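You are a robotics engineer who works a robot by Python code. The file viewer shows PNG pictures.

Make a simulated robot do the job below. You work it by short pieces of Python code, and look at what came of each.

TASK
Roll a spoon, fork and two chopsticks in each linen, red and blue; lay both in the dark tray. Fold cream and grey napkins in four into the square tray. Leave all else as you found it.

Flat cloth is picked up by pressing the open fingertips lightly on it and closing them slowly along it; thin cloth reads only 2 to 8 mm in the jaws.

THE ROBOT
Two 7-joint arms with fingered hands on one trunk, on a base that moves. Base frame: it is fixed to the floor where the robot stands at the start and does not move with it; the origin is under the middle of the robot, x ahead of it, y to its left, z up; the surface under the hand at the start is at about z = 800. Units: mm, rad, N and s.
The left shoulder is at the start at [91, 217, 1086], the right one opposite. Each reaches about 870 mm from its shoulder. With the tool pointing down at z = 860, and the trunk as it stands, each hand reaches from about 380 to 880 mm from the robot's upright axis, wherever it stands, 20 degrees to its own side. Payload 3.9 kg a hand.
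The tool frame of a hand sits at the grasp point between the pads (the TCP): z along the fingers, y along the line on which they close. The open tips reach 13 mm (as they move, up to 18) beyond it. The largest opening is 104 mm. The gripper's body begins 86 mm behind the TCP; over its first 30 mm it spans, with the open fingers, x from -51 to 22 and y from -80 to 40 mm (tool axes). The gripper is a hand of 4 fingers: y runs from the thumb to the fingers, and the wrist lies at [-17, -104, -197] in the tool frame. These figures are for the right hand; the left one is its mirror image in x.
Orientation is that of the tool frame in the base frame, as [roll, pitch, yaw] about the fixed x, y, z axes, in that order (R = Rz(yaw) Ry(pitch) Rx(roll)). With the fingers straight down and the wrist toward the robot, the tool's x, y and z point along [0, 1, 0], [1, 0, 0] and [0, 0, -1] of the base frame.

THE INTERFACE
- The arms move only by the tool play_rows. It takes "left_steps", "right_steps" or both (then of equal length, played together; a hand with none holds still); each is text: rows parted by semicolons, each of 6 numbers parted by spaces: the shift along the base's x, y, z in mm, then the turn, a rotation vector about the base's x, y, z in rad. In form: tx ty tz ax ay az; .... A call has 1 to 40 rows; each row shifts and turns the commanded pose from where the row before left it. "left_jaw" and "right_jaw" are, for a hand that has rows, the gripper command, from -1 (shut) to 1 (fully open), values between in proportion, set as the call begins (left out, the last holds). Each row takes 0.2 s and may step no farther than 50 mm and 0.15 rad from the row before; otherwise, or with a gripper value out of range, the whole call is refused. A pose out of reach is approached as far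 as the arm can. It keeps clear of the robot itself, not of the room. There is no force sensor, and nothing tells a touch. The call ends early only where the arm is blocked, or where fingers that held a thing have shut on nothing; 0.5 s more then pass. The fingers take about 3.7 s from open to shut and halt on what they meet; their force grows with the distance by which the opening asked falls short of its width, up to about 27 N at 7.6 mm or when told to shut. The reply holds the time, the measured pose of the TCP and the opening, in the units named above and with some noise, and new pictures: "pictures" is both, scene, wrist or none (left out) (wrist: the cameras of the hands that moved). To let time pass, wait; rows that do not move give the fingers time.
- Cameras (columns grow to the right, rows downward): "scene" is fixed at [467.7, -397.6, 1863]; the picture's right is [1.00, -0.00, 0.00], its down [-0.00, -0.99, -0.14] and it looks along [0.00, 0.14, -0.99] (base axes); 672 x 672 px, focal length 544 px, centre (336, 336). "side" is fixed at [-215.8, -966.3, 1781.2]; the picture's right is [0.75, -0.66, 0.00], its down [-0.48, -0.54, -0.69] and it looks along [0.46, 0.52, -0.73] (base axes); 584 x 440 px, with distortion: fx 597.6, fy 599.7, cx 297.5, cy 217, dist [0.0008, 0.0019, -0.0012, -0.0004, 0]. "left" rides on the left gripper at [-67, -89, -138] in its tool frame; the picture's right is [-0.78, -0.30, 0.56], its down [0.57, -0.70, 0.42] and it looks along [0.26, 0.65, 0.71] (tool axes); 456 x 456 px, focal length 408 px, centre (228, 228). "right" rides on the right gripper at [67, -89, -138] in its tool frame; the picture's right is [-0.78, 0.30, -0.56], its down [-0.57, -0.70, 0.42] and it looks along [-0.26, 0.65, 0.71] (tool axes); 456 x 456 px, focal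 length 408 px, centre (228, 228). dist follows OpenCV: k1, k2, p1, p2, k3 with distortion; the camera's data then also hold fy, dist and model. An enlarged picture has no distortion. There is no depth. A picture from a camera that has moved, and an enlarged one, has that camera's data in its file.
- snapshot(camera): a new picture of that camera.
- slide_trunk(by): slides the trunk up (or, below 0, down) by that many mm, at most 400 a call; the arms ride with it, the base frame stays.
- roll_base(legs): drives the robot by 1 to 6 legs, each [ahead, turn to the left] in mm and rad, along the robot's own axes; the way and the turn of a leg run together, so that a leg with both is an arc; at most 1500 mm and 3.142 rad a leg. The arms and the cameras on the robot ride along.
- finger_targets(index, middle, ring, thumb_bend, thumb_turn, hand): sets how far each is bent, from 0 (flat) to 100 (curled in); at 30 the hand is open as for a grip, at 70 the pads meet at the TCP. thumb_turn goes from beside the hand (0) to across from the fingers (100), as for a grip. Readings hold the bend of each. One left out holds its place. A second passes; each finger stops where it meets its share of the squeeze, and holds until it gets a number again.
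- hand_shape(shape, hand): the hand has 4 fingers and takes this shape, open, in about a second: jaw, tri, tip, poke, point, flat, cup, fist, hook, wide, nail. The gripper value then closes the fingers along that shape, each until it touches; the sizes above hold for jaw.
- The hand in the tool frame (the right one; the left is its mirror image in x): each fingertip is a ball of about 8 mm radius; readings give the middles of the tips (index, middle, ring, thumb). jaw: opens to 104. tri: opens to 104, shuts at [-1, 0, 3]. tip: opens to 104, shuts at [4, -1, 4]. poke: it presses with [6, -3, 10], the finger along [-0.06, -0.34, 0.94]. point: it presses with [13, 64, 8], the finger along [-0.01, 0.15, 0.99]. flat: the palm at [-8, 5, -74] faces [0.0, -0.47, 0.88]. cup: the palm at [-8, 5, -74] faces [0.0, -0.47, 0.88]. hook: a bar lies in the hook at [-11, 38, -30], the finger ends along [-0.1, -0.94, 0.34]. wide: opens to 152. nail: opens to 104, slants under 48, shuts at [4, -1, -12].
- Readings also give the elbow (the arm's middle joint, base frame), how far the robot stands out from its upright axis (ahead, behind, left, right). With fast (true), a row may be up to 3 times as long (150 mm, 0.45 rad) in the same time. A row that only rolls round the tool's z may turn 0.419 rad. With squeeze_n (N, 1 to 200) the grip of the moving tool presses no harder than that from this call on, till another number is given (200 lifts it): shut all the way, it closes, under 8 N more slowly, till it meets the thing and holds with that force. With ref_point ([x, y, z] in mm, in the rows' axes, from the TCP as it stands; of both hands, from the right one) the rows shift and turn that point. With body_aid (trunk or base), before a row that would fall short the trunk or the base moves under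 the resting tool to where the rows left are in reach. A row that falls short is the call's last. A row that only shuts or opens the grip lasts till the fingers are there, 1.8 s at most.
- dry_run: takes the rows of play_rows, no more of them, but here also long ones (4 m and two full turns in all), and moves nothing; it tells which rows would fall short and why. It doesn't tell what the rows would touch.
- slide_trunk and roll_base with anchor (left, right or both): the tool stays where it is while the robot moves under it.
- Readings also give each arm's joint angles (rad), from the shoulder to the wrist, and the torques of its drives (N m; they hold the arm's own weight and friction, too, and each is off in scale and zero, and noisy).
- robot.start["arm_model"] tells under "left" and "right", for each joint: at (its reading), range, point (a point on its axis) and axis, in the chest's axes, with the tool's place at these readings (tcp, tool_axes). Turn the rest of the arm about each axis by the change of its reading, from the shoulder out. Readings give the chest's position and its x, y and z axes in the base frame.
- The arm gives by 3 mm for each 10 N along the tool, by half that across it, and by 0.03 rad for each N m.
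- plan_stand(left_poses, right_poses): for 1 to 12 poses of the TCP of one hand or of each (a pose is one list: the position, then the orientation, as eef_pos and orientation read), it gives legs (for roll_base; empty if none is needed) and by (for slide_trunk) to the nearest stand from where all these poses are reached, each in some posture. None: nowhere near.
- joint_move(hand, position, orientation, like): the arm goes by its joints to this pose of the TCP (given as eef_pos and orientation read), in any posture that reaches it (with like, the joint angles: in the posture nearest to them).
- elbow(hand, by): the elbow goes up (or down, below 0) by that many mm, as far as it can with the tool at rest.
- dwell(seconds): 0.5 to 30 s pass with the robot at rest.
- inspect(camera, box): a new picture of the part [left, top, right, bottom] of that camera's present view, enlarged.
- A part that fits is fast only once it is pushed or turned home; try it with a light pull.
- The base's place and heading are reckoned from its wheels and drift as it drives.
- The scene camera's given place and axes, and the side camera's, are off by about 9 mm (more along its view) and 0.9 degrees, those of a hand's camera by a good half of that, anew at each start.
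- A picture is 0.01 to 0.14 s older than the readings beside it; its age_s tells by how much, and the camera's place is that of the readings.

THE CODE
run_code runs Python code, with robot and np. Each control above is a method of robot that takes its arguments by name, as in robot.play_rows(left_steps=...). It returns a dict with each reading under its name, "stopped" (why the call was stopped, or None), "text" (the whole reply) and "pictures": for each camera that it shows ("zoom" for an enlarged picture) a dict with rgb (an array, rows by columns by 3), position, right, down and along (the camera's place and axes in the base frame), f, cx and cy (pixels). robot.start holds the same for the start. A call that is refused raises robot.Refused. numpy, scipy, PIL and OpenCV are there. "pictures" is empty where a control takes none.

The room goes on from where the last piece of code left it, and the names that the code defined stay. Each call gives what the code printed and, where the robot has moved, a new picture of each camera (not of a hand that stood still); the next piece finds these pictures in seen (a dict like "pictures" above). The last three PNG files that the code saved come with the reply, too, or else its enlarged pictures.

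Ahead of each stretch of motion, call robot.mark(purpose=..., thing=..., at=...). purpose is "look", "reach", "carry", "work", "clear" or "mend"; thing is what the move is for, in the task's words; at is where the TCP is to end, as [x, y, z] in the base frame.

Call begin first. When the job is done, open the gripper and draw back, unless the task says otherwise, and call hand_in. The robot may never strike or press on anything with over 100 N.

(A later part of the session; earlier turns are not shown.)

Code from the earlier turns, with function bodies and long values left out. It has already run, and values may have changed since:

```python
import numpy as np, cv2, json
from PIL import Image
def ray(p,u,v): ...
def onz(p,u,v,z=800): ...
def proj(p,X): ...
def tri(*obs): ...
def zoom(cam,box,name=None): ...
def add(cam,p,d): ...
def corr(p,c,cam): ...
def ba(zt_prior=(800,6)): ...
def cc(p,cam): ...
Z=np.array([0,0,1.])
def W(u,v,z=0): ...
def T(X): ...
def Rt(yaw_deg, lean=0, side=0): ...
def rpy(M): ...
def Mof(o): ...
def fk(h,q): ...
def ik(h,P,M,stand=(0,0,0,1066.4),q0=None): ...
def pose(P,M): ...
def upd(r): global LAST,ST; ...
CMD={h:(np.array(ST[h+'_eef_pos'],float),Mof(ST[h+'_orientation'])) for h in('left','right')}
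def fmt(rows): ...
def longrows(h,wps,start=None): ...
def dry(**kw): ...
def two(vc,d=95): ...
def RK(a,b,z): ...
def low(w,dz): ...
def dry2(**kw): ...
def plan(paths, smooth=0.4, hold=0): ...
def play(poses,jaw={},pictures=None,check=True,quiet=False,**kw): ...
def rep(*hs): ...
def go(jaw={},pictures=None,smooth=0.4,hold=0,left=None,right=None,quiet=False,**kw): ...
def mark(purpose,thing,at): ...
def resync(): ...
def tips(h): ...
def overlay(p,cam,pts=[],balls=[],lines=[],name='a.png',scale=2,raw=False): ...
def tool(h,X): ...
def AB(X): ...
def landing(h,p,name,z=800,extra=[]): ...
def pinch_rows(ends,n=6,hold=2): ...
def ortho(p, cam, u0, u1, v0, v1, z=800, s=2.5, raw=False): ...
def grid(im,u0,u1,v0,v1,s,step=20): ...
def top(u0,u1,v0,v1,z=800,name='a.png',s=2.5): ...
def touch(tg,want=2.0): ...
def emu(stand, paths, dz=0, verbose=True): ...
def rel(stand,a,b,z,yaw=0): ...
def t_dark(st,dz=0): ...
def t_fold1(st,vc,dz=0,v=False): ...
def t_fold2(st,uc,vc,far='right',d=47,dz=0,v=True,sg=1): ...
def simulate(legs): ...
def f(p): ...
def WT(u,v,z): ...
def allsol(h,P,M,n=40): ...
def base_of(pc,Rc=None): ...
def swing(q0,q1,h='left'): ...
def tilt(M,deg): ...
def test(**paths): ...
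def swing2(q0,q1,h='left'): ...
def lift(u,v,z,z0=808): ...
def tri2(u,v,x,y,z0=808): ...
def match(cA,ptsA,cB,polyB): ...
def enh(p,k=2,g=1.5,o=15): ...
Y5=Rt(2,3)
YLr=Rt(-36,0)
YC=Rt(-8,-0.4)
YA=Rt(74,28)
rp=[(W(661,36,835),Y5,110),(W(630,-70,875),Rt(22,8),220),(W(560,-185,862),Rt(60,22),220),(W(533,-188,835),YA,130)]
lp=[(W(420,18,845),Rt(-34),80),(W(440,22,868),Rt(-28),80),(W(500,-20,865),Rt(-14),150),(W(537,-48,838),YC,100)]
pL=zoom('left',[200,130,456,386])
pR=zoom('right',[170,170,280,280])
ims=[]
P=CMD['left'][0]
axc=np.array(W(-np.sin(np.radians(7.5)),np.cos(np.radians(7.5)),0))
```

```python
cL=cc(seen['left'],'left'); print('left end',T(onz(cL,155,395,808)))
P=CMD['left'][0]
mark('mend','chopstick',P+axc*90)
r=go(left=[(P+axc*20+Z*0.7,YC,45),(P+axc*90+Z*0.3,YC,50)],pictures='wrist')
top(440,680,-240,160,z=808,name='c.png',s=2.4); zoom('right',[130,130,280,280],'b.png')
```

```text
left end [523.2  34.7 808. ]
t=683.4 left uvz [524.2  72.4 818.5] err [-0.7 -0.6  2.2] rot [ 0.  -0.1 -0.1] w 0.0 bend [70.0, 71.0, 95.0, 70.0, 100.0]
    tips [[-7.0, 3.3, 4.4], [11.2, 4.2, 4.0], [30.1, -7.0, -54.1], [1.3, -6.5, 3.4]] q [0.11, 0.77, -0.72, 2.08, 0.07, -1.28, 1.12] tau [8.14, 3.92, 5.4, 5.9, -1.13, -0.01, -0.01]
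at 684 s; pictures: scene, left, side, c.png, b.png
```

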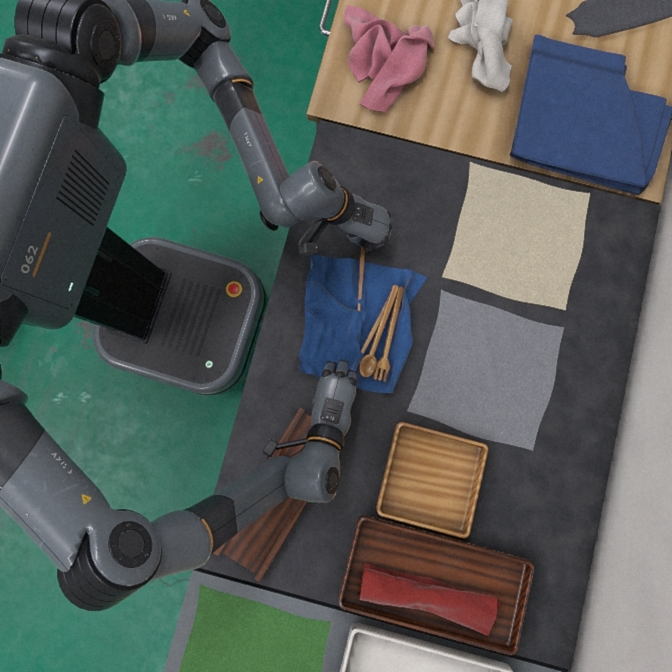

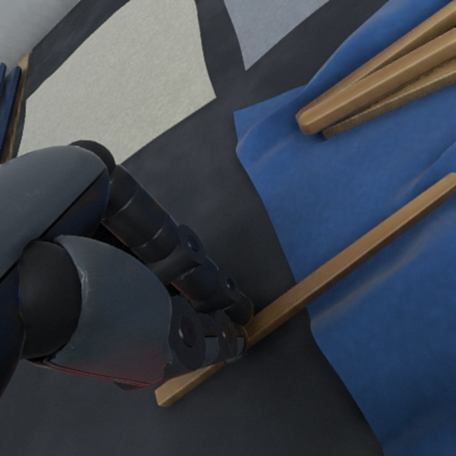

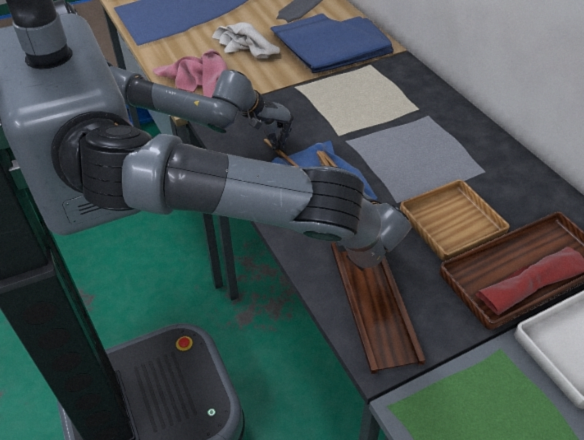

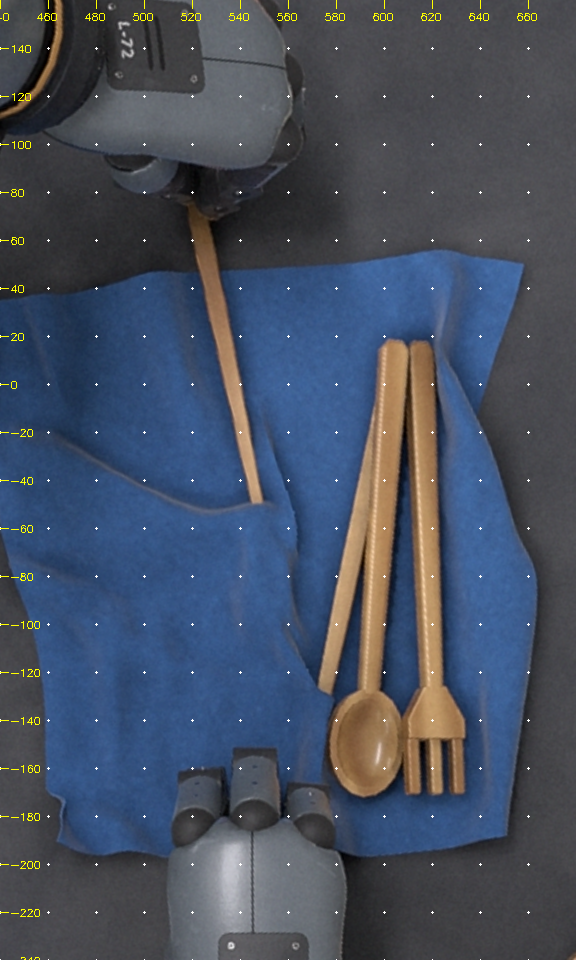

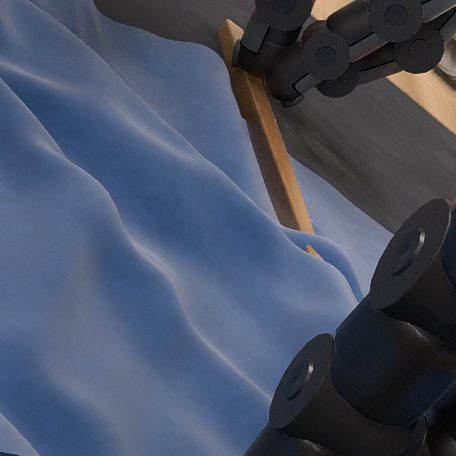

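```python
P=CMD['left'][0]
mark('mend','chopstick',P+axc*46)
r=go(left=[(P+W(-5,46,-0.2),YC,50)],pictures='wrist')
top(440,680,-240,160,z=808,name='c.png',s=2.4); zoom('right',[130,130,280,280],'b.png')
```

```text
t=686.9 left uvz [518.5 118.3 817.8] err [-1.4 -0.7  1.7] rot [-0.1 -0.  -0.1] w 0.0 bend [70.0, 71.0, 95.0, 70.0, 100.0]
    tips [[-7.1, 2.1, 4.6], [11.2, 4.2, 4.0], [30.1, -7.0, -54.1], [1.7, -6.5, 3.2]] q [0.03, 0.89, -0.64, 2.11, 0.14, -1.19, 1.1] tau [7.36, 5.64, 6.05, 5.27, -1.14, 0.06, -0.03]
at 688 s; pictures: scene, left, side, c.png, b.png
```

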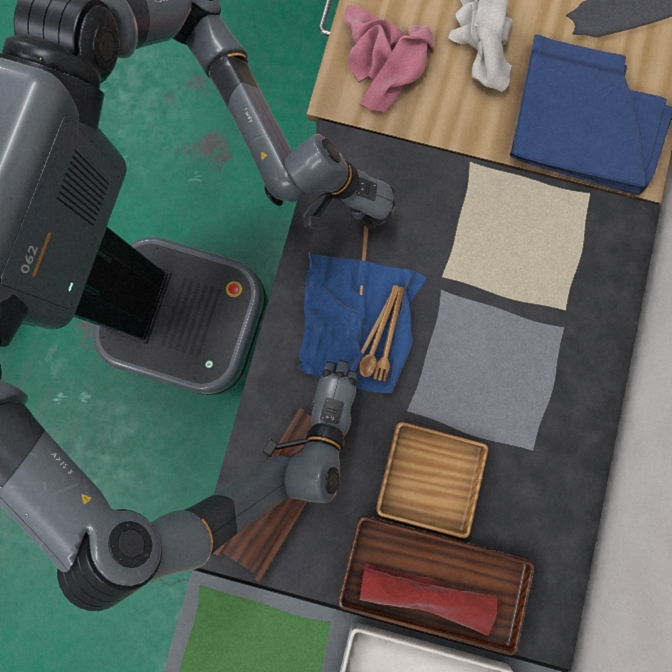

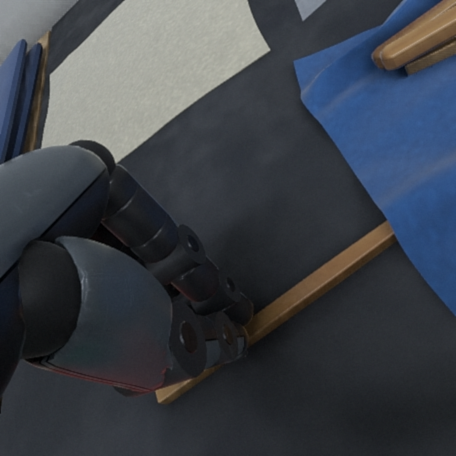

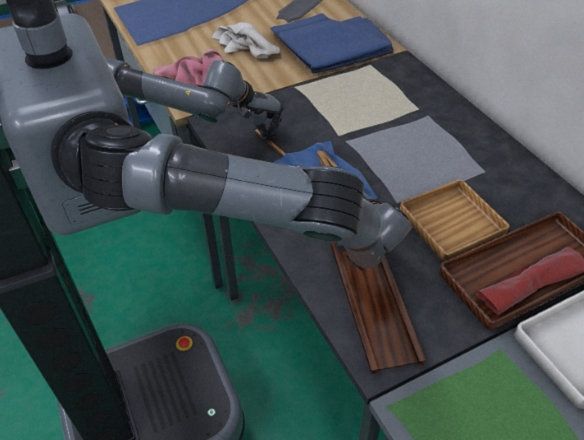

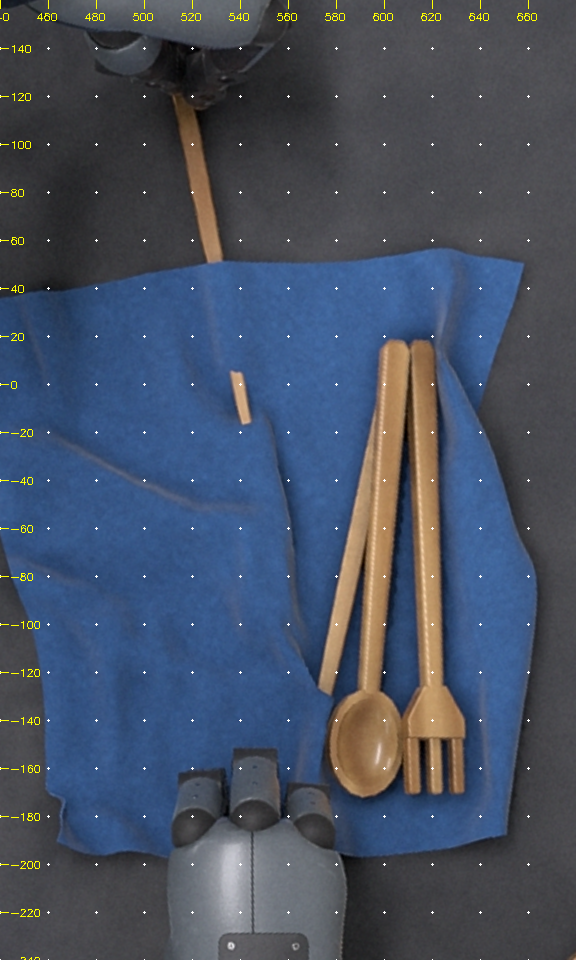

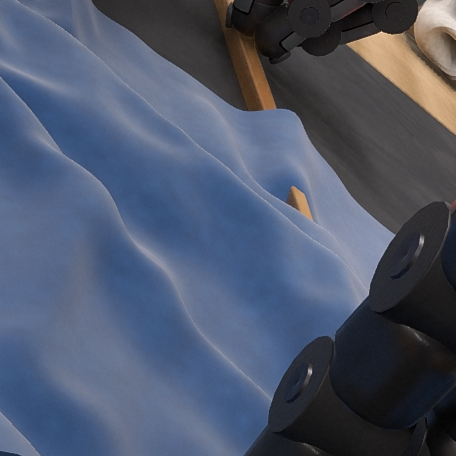

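```python
P=CMD['left'][0]
mark('mend','chopstick',P+W(-6,80,-0.5))
r=go(left=[(P+W(-6,80,-0.5),YC,60)],pictures='wrist')
top(400,680,-240,280,z=806,name='c.png',s=1.9); zoom('right',[100,100,280,280],'b.png')
```

```text
t=690.4 left uvz [512.4 198.1 817.1] err [-1.4 -0.9  1.5] rot [-0.1 -0.  -0.1] w 0.0 bend [70.0, 71.0, 95.0, 70.0, 100.0]
    tips [[-6.8, 2.9, 3.9], [11.2, 4.2, 4.0], [30.1, -7.0, -54.1], [1.7, -6.5, 3.2]] q [-0.11, 1.06, -0.48, 2.11, 0.28, -1.01, 1.04] tau [6.55, 7.69, 7.16, 4.45, -1.06, 0.14, -0.05]
at 690 s; pictures: scene, left, side, c.png, b.png
```

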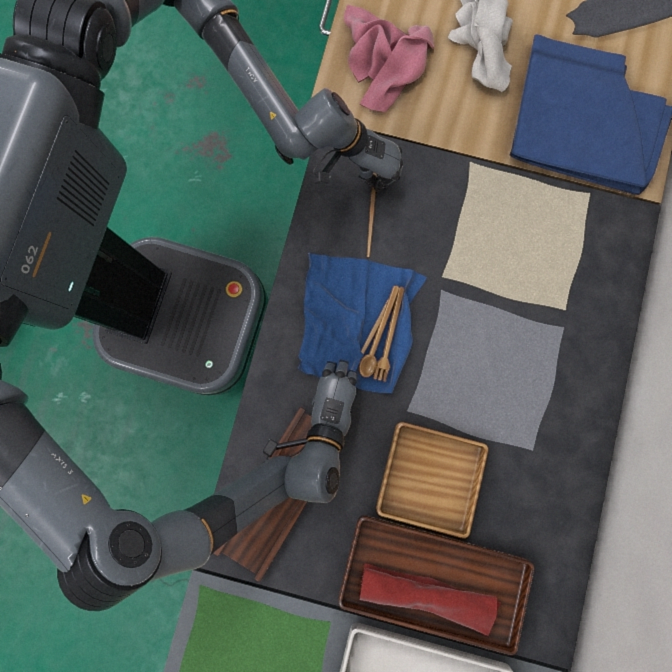

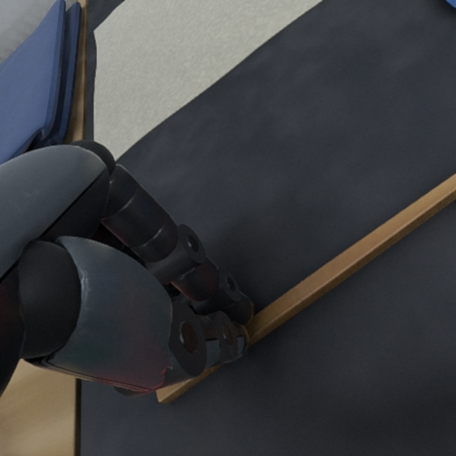

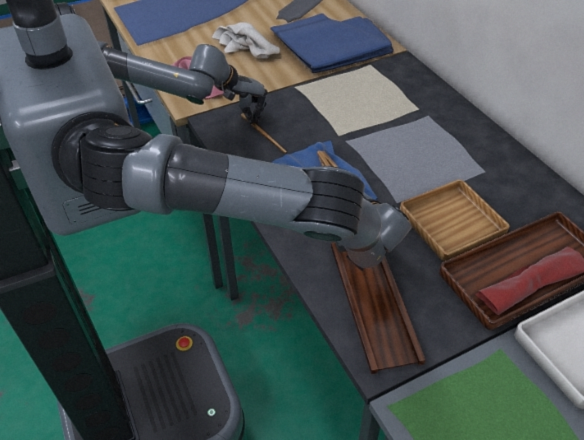

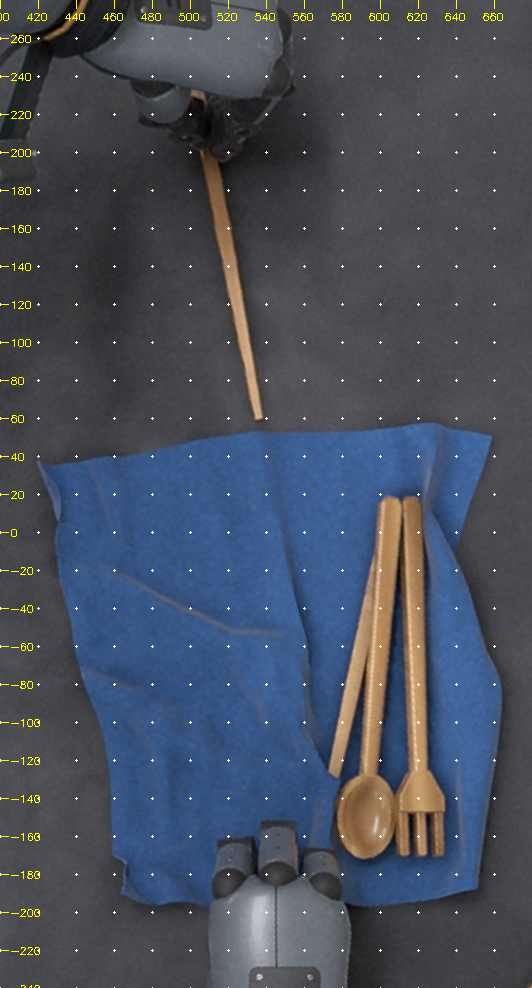

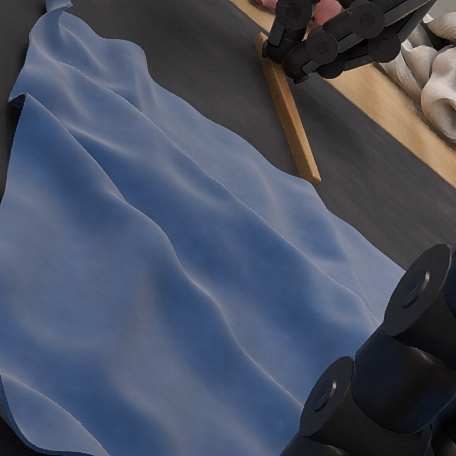

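```python
p=zoom('right',[230,330,370,456]); Image.fromarray(enh(p,2,2.0,8)).save('a.png')
p=zoom('right',[50,190,200,340]); Image.fromarray(enh(p,2,1.7,8)).save('b.png')
im,_,_=top(440,620,-215,-90,z=808,name='c.png',s=6)
Image.fromarray(grid(np.clip((im.astype(float)-15)*1.6,0,255).astype(np.uint8),440,620,-215,-90,6)).save('c.png')
```

```text
at 690 s; pictures: a.png, b.png, c.png
```

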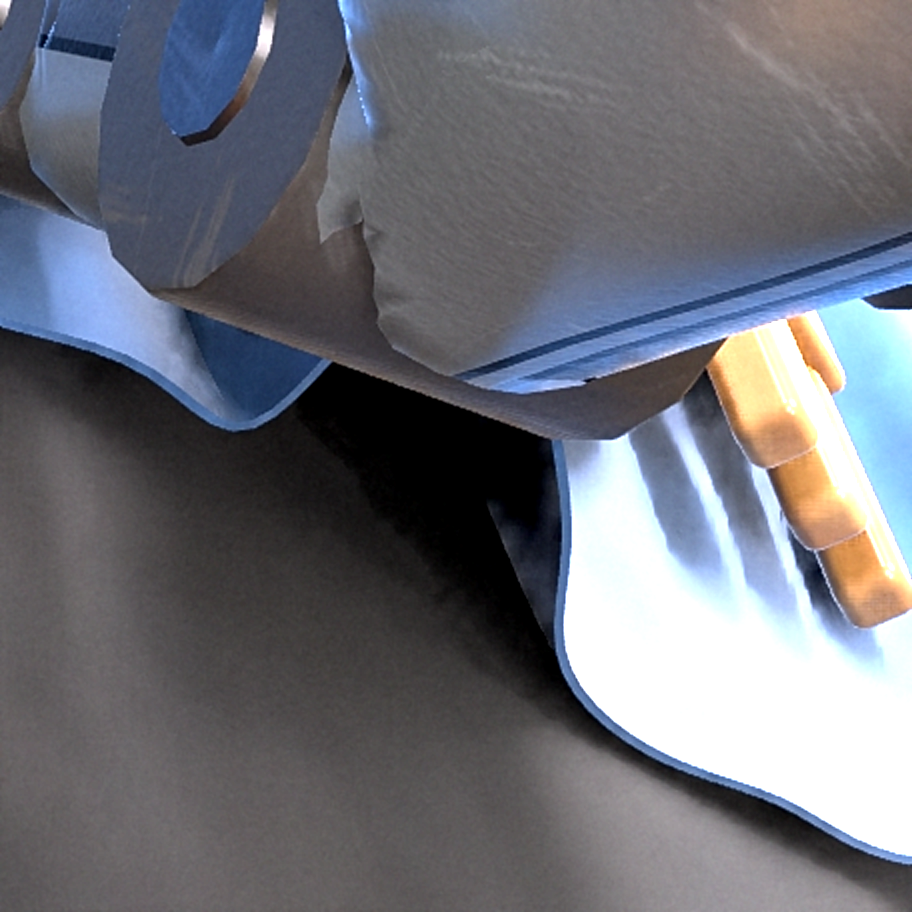

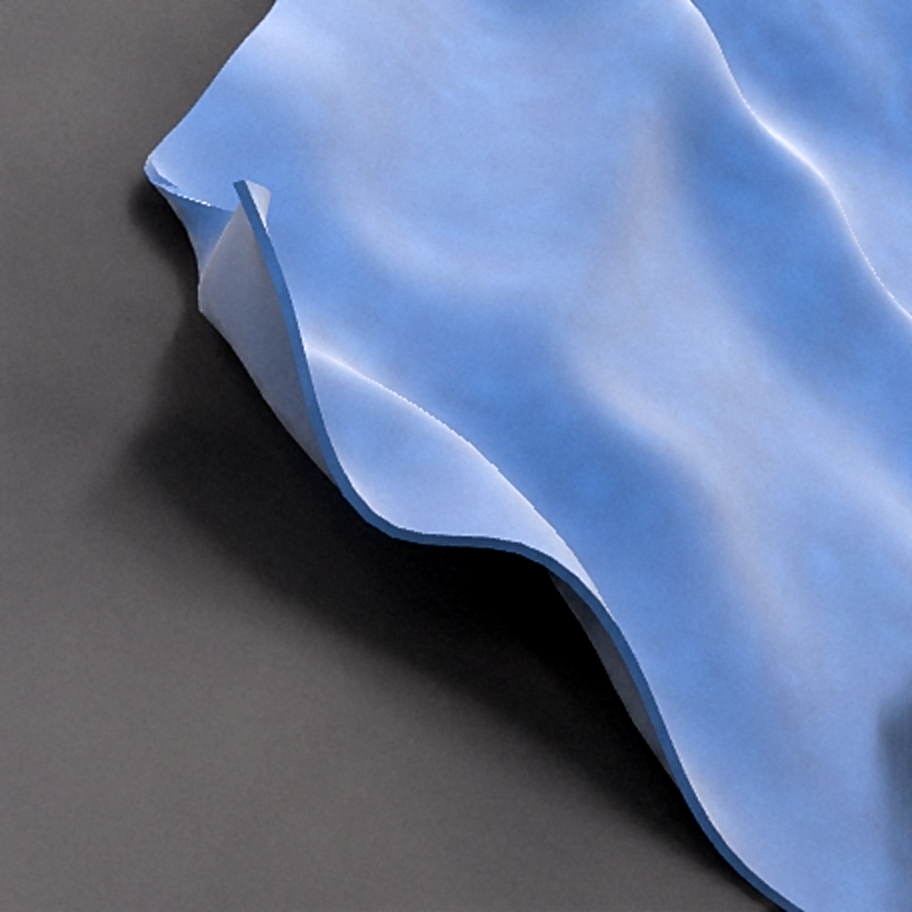

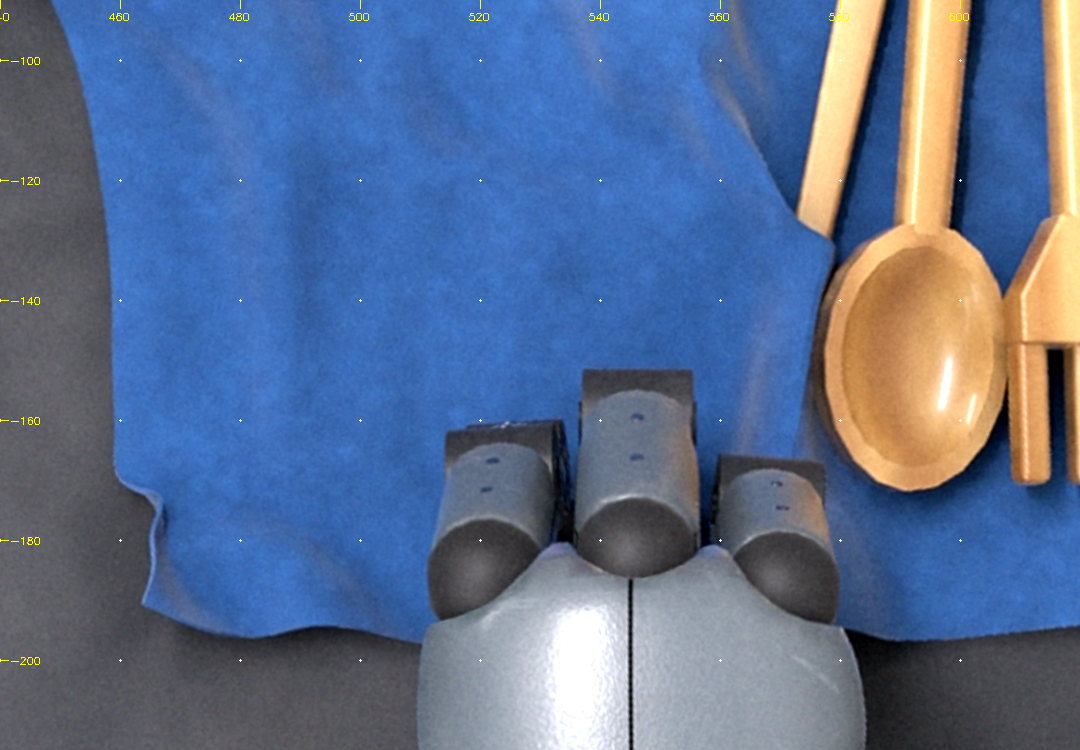

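```python
YT=Rt(-18,14); th=np.array([-0.3,-36,2.5])
Pt=W(582,-104,838)-YT@th; print(T(Pt))
P=CMD['left'][0]
lp=[(P+Z*22,YC,90),(W(555,90,885),Rt(-12,6),220),(Pt+W(-4,25,28),YT,220),(Pt,YT,110)]
if test(left=lp):
    mark('mend','chopstick',Pt)
    r=go(left=lp[:1],quiet=True)
    r=go(left=lp[1:],jaw={'left':56},pictures='wrist')
    landing('left',r['pictures']['left'],'a.png',z=809)
    pL=zoom('left',[190,200,446,456]); 
    ims=[]
    for z in (806,812):
        im,_,_=ortho(pL,'left',540,640,-160,-40,z,5); ims.append(grid(im,540,640,-160,-40,5))
    Image.fromarray(np.hstack(ims)).save('b.png')
    top(400,700,-240,280,z=806,name='c.png',s=1.9)
```

```text
[ 616.3 -104.9  849.1]
12 every row is in reach
t=694.5 left uvz [ 615.6 -105.5  849.9] err [-0.7 -0.6  0.8] rot [ 0.3 -0.1  0.2] w 57.2 bend [49.0, 49.0, 95.0, 47.0, 100.0]
    tips [[-9.6, 35.2, 3.9], [11.0, 36.5, 4.0], [30.1, -7.0, -54.1], [0.0, -37.9, 3.1]] q [0.5, 0.41, -0.98, 1.69, -0.18, -1.21, 1.22] tau [13.06, -0.72, 6.12, 7.07, -1.49, 0.31, 0.04]
left tips uvz [[650.4041606200979, -116.1878724271662, 854.6622749473262], [652.3177058427387, -95.63808441518367, 854.9856282270177], [579.6491013257912, -104.33634351514932, 837.6424968434028]]
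at 695 s; pictures: scene, left, side, a.png, b.png, c.png
```

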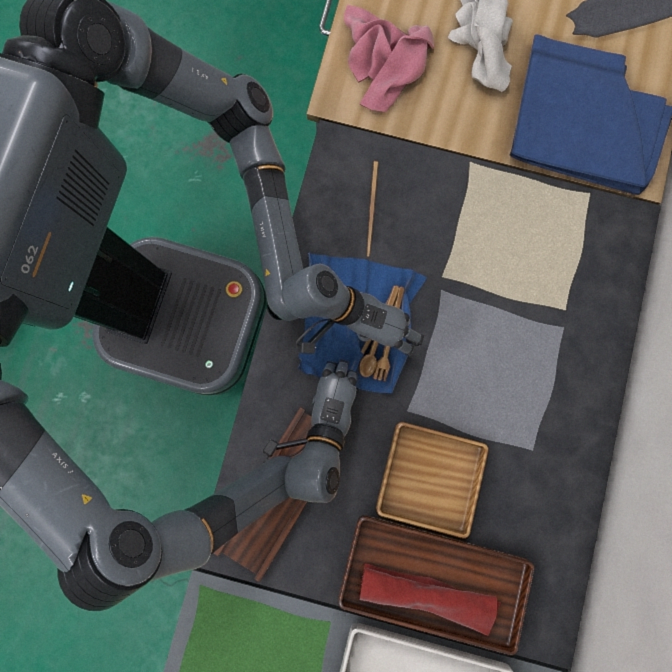

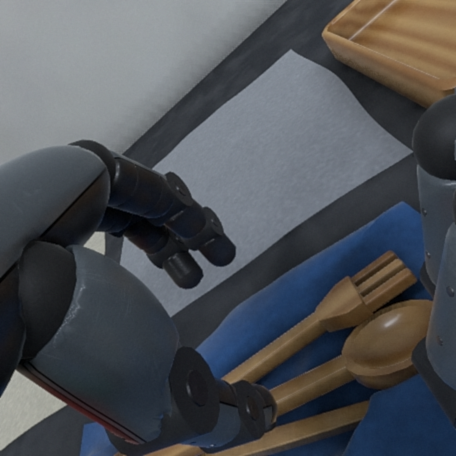

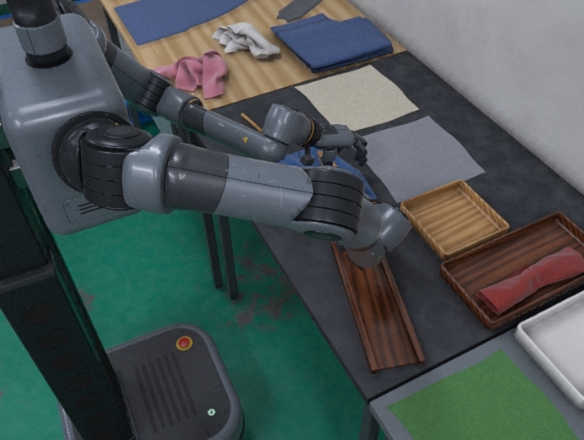

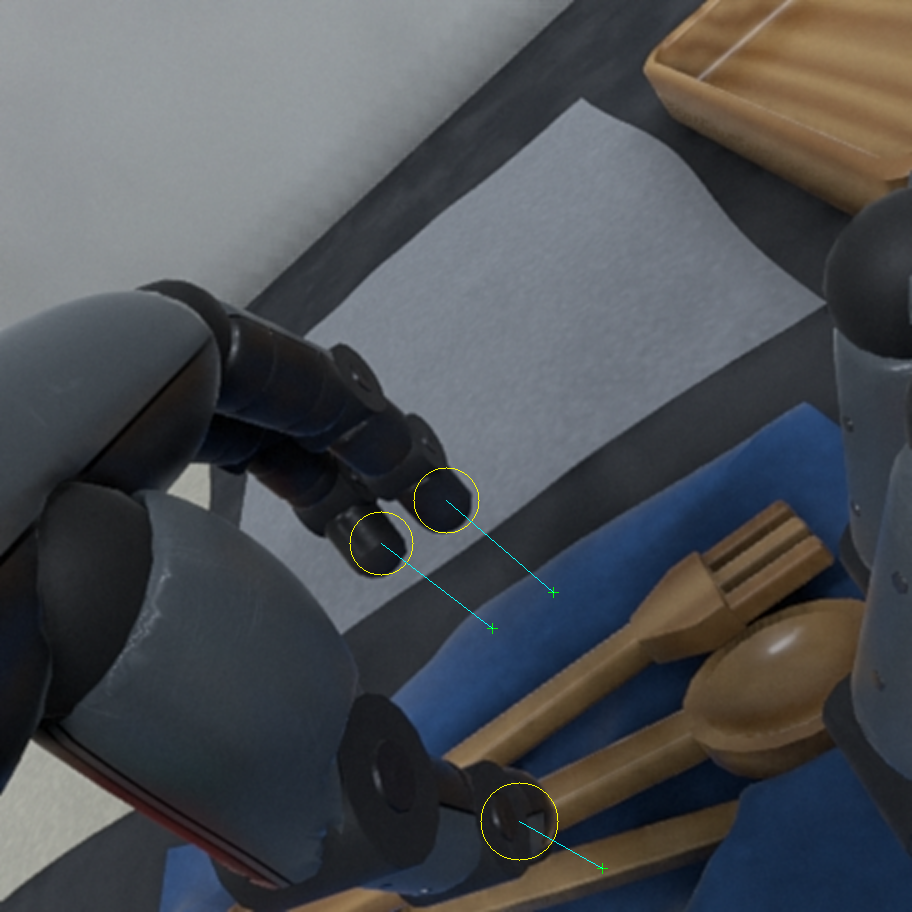

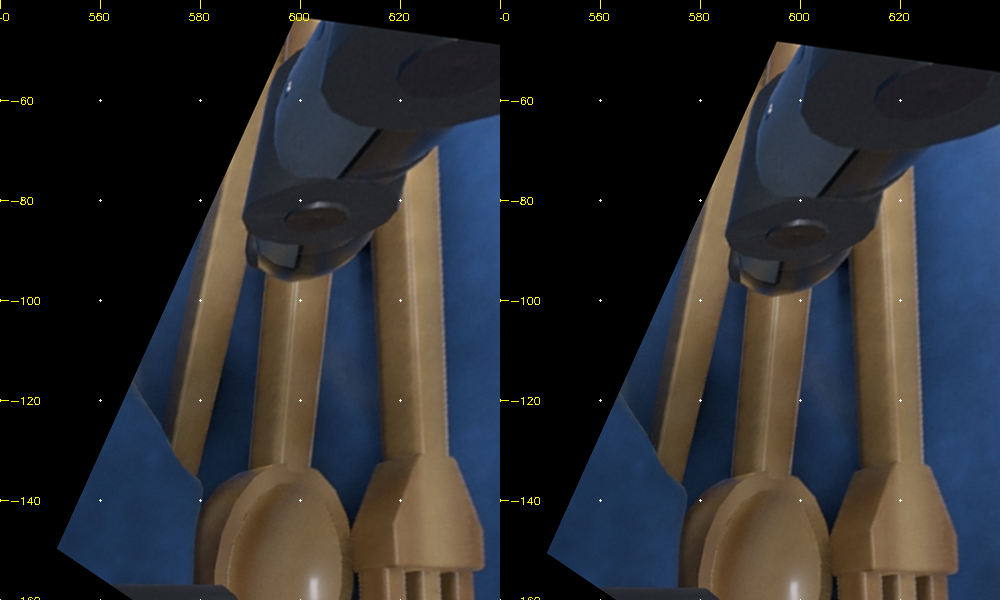

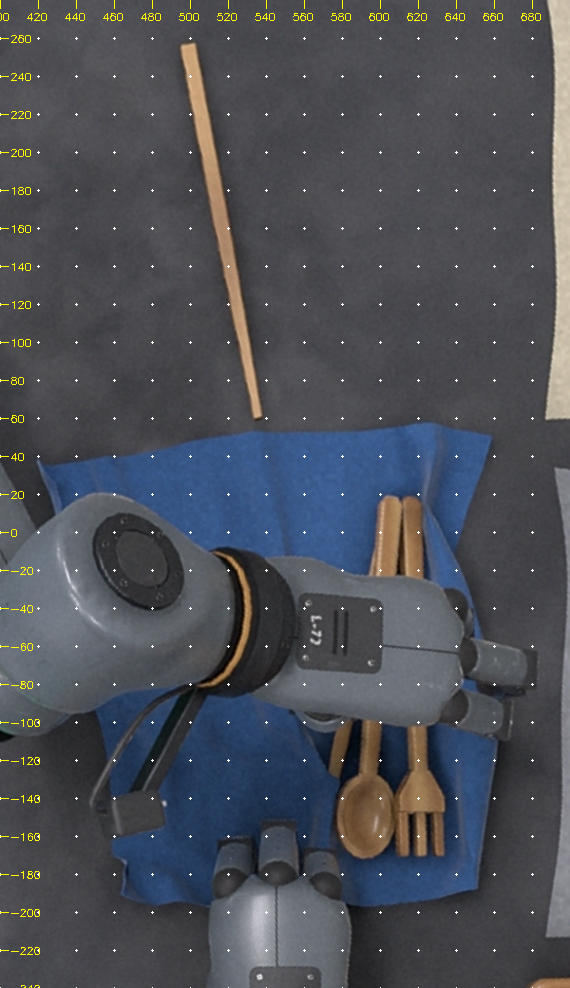

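```python
th=np.array([0,-37.9,3.1])
def TB(u,v,z): return W(u,v,z)-YT@th
mark('mend','chopstick',TB(581,-111,814))
r=go(left=[(TB(580.5,-111,824),YT,60),(TB(581,-111,814),YT,20)],pictures='wrist')
print(T(tips('left')[3])); a=r['pictures']['left']['rgb']
mark('mend','chopstick',TB(584,-71,814))
r=go(left=[(TB(584,-71,814),YT,35)],pictures='wrist'); print(T(tips('left')[3]))
Image.fromarray(np.hstack([a,r['pictures']['left']['rgb']])).resize((1368,684)).save('a.png')
top(480,700,-220,90,z=808,name='c.png',s=2.8)
```

```text
t=696.3 left uvz [ 615.8 -113.8  829.6] err [-1.2 -1.5  3.4] rot [ 0.1 -0.   0.2] w 54.0 bend [49.0, 49.0, 95.0, 50.0, 100.0]
    tips [[-9.6, 35.2, 3.9], [11.0, 36.5, 4.0], [30.1, -7.0, -54.1], [-0.3, -34.8, 2.9]] q [0.49, 0.38, -1.0, 1.62, -0.22, -1.17, 1.25] tau [11.33, -0.66, 5.08, 4.5, -0.88, -0.13, -0.01]
[ 582.8 -113.   818.4]
t=698.5 left uvz [618.7 -75.  830.2] err [-1.3 -2.7  4. ] rot [0.  0.1 0.2] w 56.8 bend [49.0, 49.0, 95.0, 48.0, 100.0]
    tips [[-9.6, 35.2, 3.9], [11.0, 36.5, 4.0], [30.1, -7.0, -54.1], [-0.1, -36.8, 3.3]] q [0.45, 0.48, -0.97, 1.7, -0.18, -1.13, 1.23] tau [10.7, 1.39, 5.19, 4.52, -1.08, -0.08, -0.12]
[583.8 -74.  818.2]
at 699 s; pictures: scene, left, side, a.png, c.png
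```

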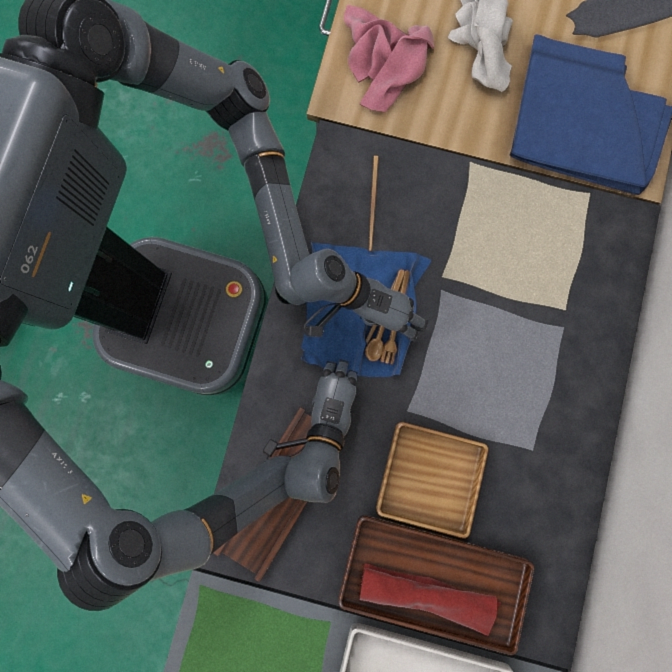

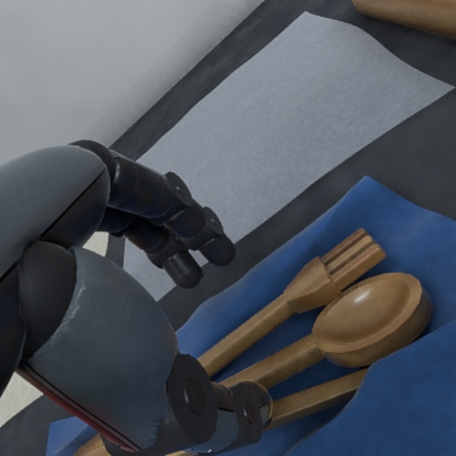

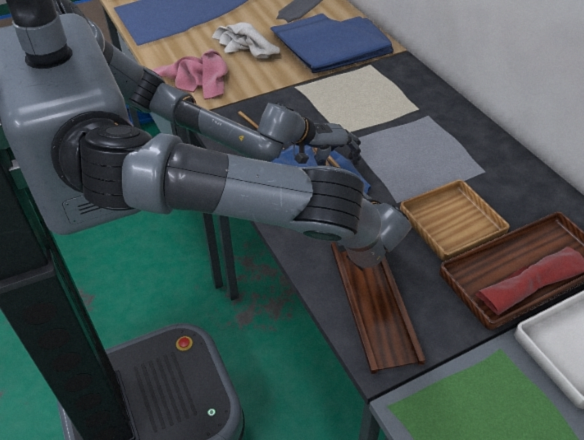

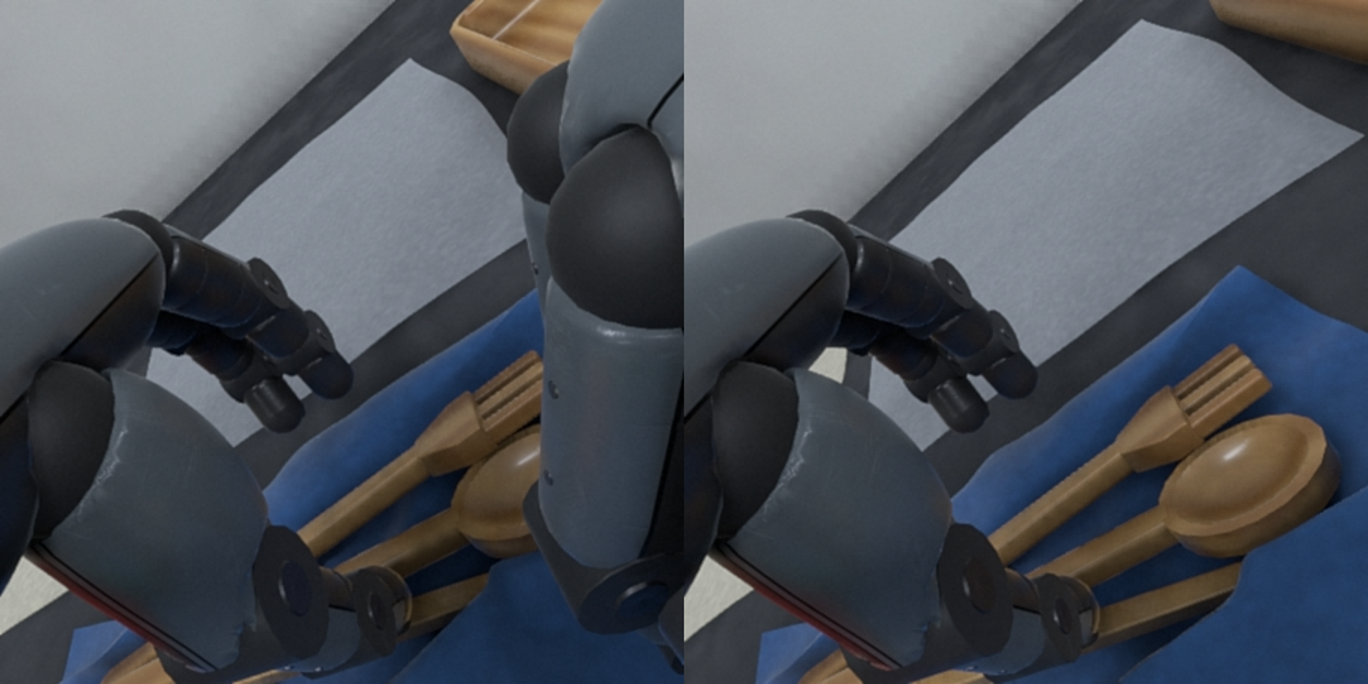

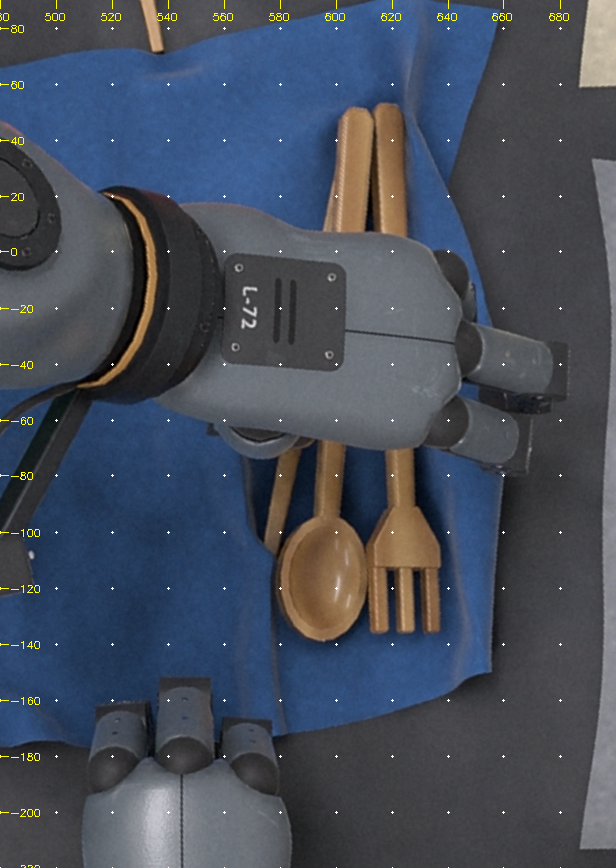

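```python
pR=robot.snapshot(camera='right')['pictures']['right']; Image.fromarray(enh(pR,2,1.5,5)).save('a.png')
pL=zoom('left',[220,330,346,456]); Image.fromarray(enh(pL,2,1.5,5)).save('b.png')
pL=zoom('left',[200,200,456,456]); ims=[]
for z in (808,814):
    im,_,_=ortho(pL,'left',550,650,-150,-40,z,5); ims.append(grid(im,550,650,-150,-40,5))
Image.fromarray(np.hstack(ims)).save('c.png'); rep('right')
```

```text
t=698.5 right uvz [ 533.5 -186.6  812.7] err [-0.5 -0.6  1.2] rot [0.2 0.1 0. ] w 0.0 bend [70.0, 71.0, 99.0, 70.0, 100.0]
    tips [[6.3, 6.2, 3.5], [-11.7, 2.7, 2.8], [-30.5, -6.4, -59.7], [0.5, -4.0, 1.0]] q [1.33, 0.88, -2.22, 1.46, 0.58, 0.82, 0.54] tau [16.45, 5.51, 5.6, -1.39, 0.22, 0.77, 0.13]
at 701 s; pictures: a.png, b.png, c.png
```

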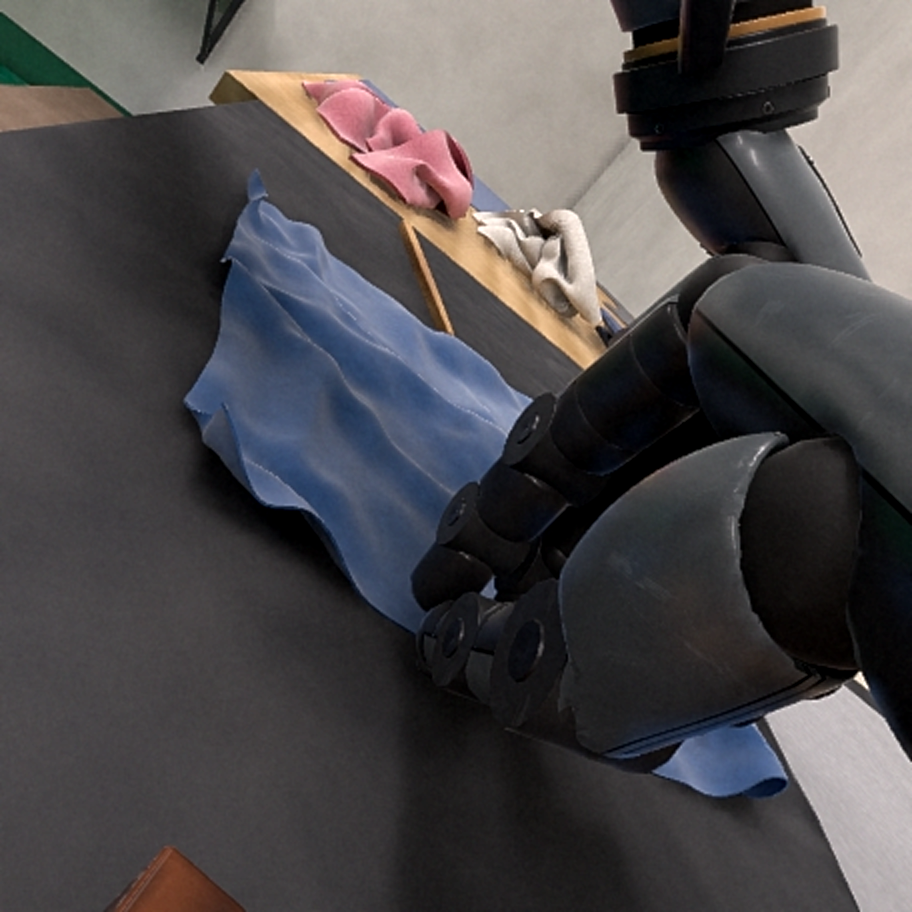

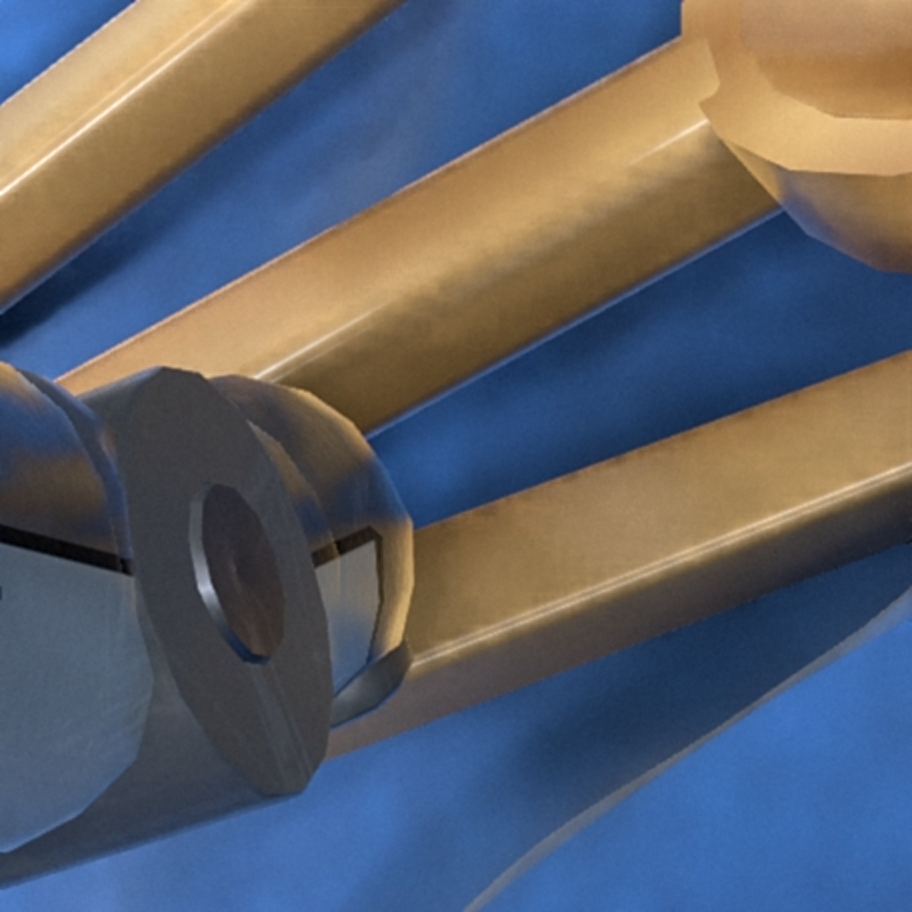

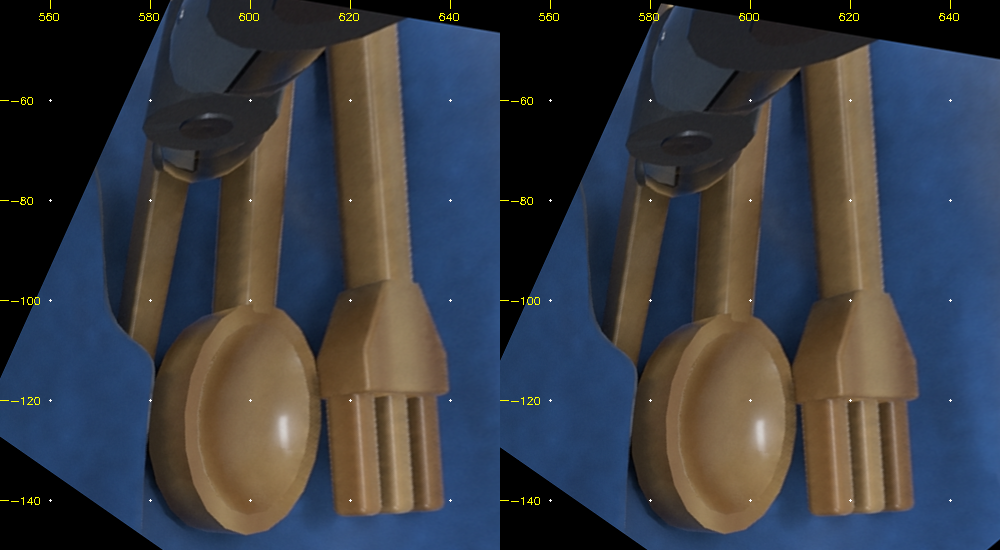

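```python
mark('mend','blue linen',W(588,-159,809))
r=go(right=[(W(537,-186,828),YA,80),(W(580,-165,836),YA,130),(W(588,-159,824),YA,70),(W(588,-159,809.3),YA,25)],
     left=[(TB(583.3,-72,816.2),YT,20)]*4)
mark('mend','chopstick',TB(585,-45,816.2))
r=go(right=[(W(588,-182,809.3),YA,25)],left=[(TB(585,-47,816.2),YT,28)],pictures='wrist'); print(T(tips('left')[3]))
top(480,700,-220,120,z=808,name='c.png',s=2.8)
```

```text
t=703.2 left uvz [618.2 -73.4 828.9] err [-1.1 -0.1  0.5] rot [ 0.3 -0.   0.2] w 55.6 bend [49.0, 49.0, 95.0, 49.0, 100.0]
    tips [[-9.6, 35.2, 3.9], [11.0, 36.5, 4.0], [30.1, -7.0, -54.1], [-0.1, -36.8, 3.3]] q [0.45, 0.48, -0.97, 1.7, -0.18, -1.13, 1.23] tau [12.73, -0.43, 6.53, 6.6, -1.62, 0.32, 0.07]
t=703.2 right uvz [ 587.7 -159.5  810. ] err [-0.3 -0.5  0.7] rot [ 0.1 -0.  -0. ] w 0.0 bend [70.0, 72.0, 100.0, 71.0, 100.0]
    tips [[6.3, 6.2, 3.5], [-10.9, 0.5, 3.1], [-29.9, -5.0, -62.7], [1.0, -0.5, 1.7]] q [1.31, 0.69, -2.21, 1.17, 0.59, 0.91, 0.67] tau [17.83, 5.2, 5.66, -2.52, 0.47, 0.66, 0.07]
t=705.2 left uvz [619.4 -49.2 828.9] err [-1.7 -0.9  0.5] rot [ 0.2 -0.   0.2] w 55.6 bend [49.0, 49.0, 95.0, 49.0, 100.0]
    tips [[-9.6, 35.2, 3.9], [11.0, 36.5, 4.0], [30.1, -7.0, -54.1], [-0.1, -36.8, 3.3]] q [0.42, 0.54, -0.94, 1.73, -0.16, -1.1, 1.21] tau [12.62, 0.81, 6.65, 6.68, -1.57, 0.18, 0.03]
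t=705.2 right uvz [ 587.3 -182.2  810.1] err [-0.7 -0.2  0.8] rot [0.1 0.1 0. ] w 0.0 bend [70.0, 72.0, 100.0, 70.0, 100.0]
    tips [[7.8, 7.7, 4.1], [-10.7, 2.1, 3.5], [-29.8, -4.2, -63.9], [1.0, -0.5, 1.7]] q [1.29, 0.73, -2.2, 1.15, 0.55, 0.95, 0.68] tau [17.53, 6.27, 4.93, -2.91, 0.39, 0.7, 0.15]
[584.5 -48.2 816.8]
at 706 s; pictures: scene, right, left, side, c.png
```

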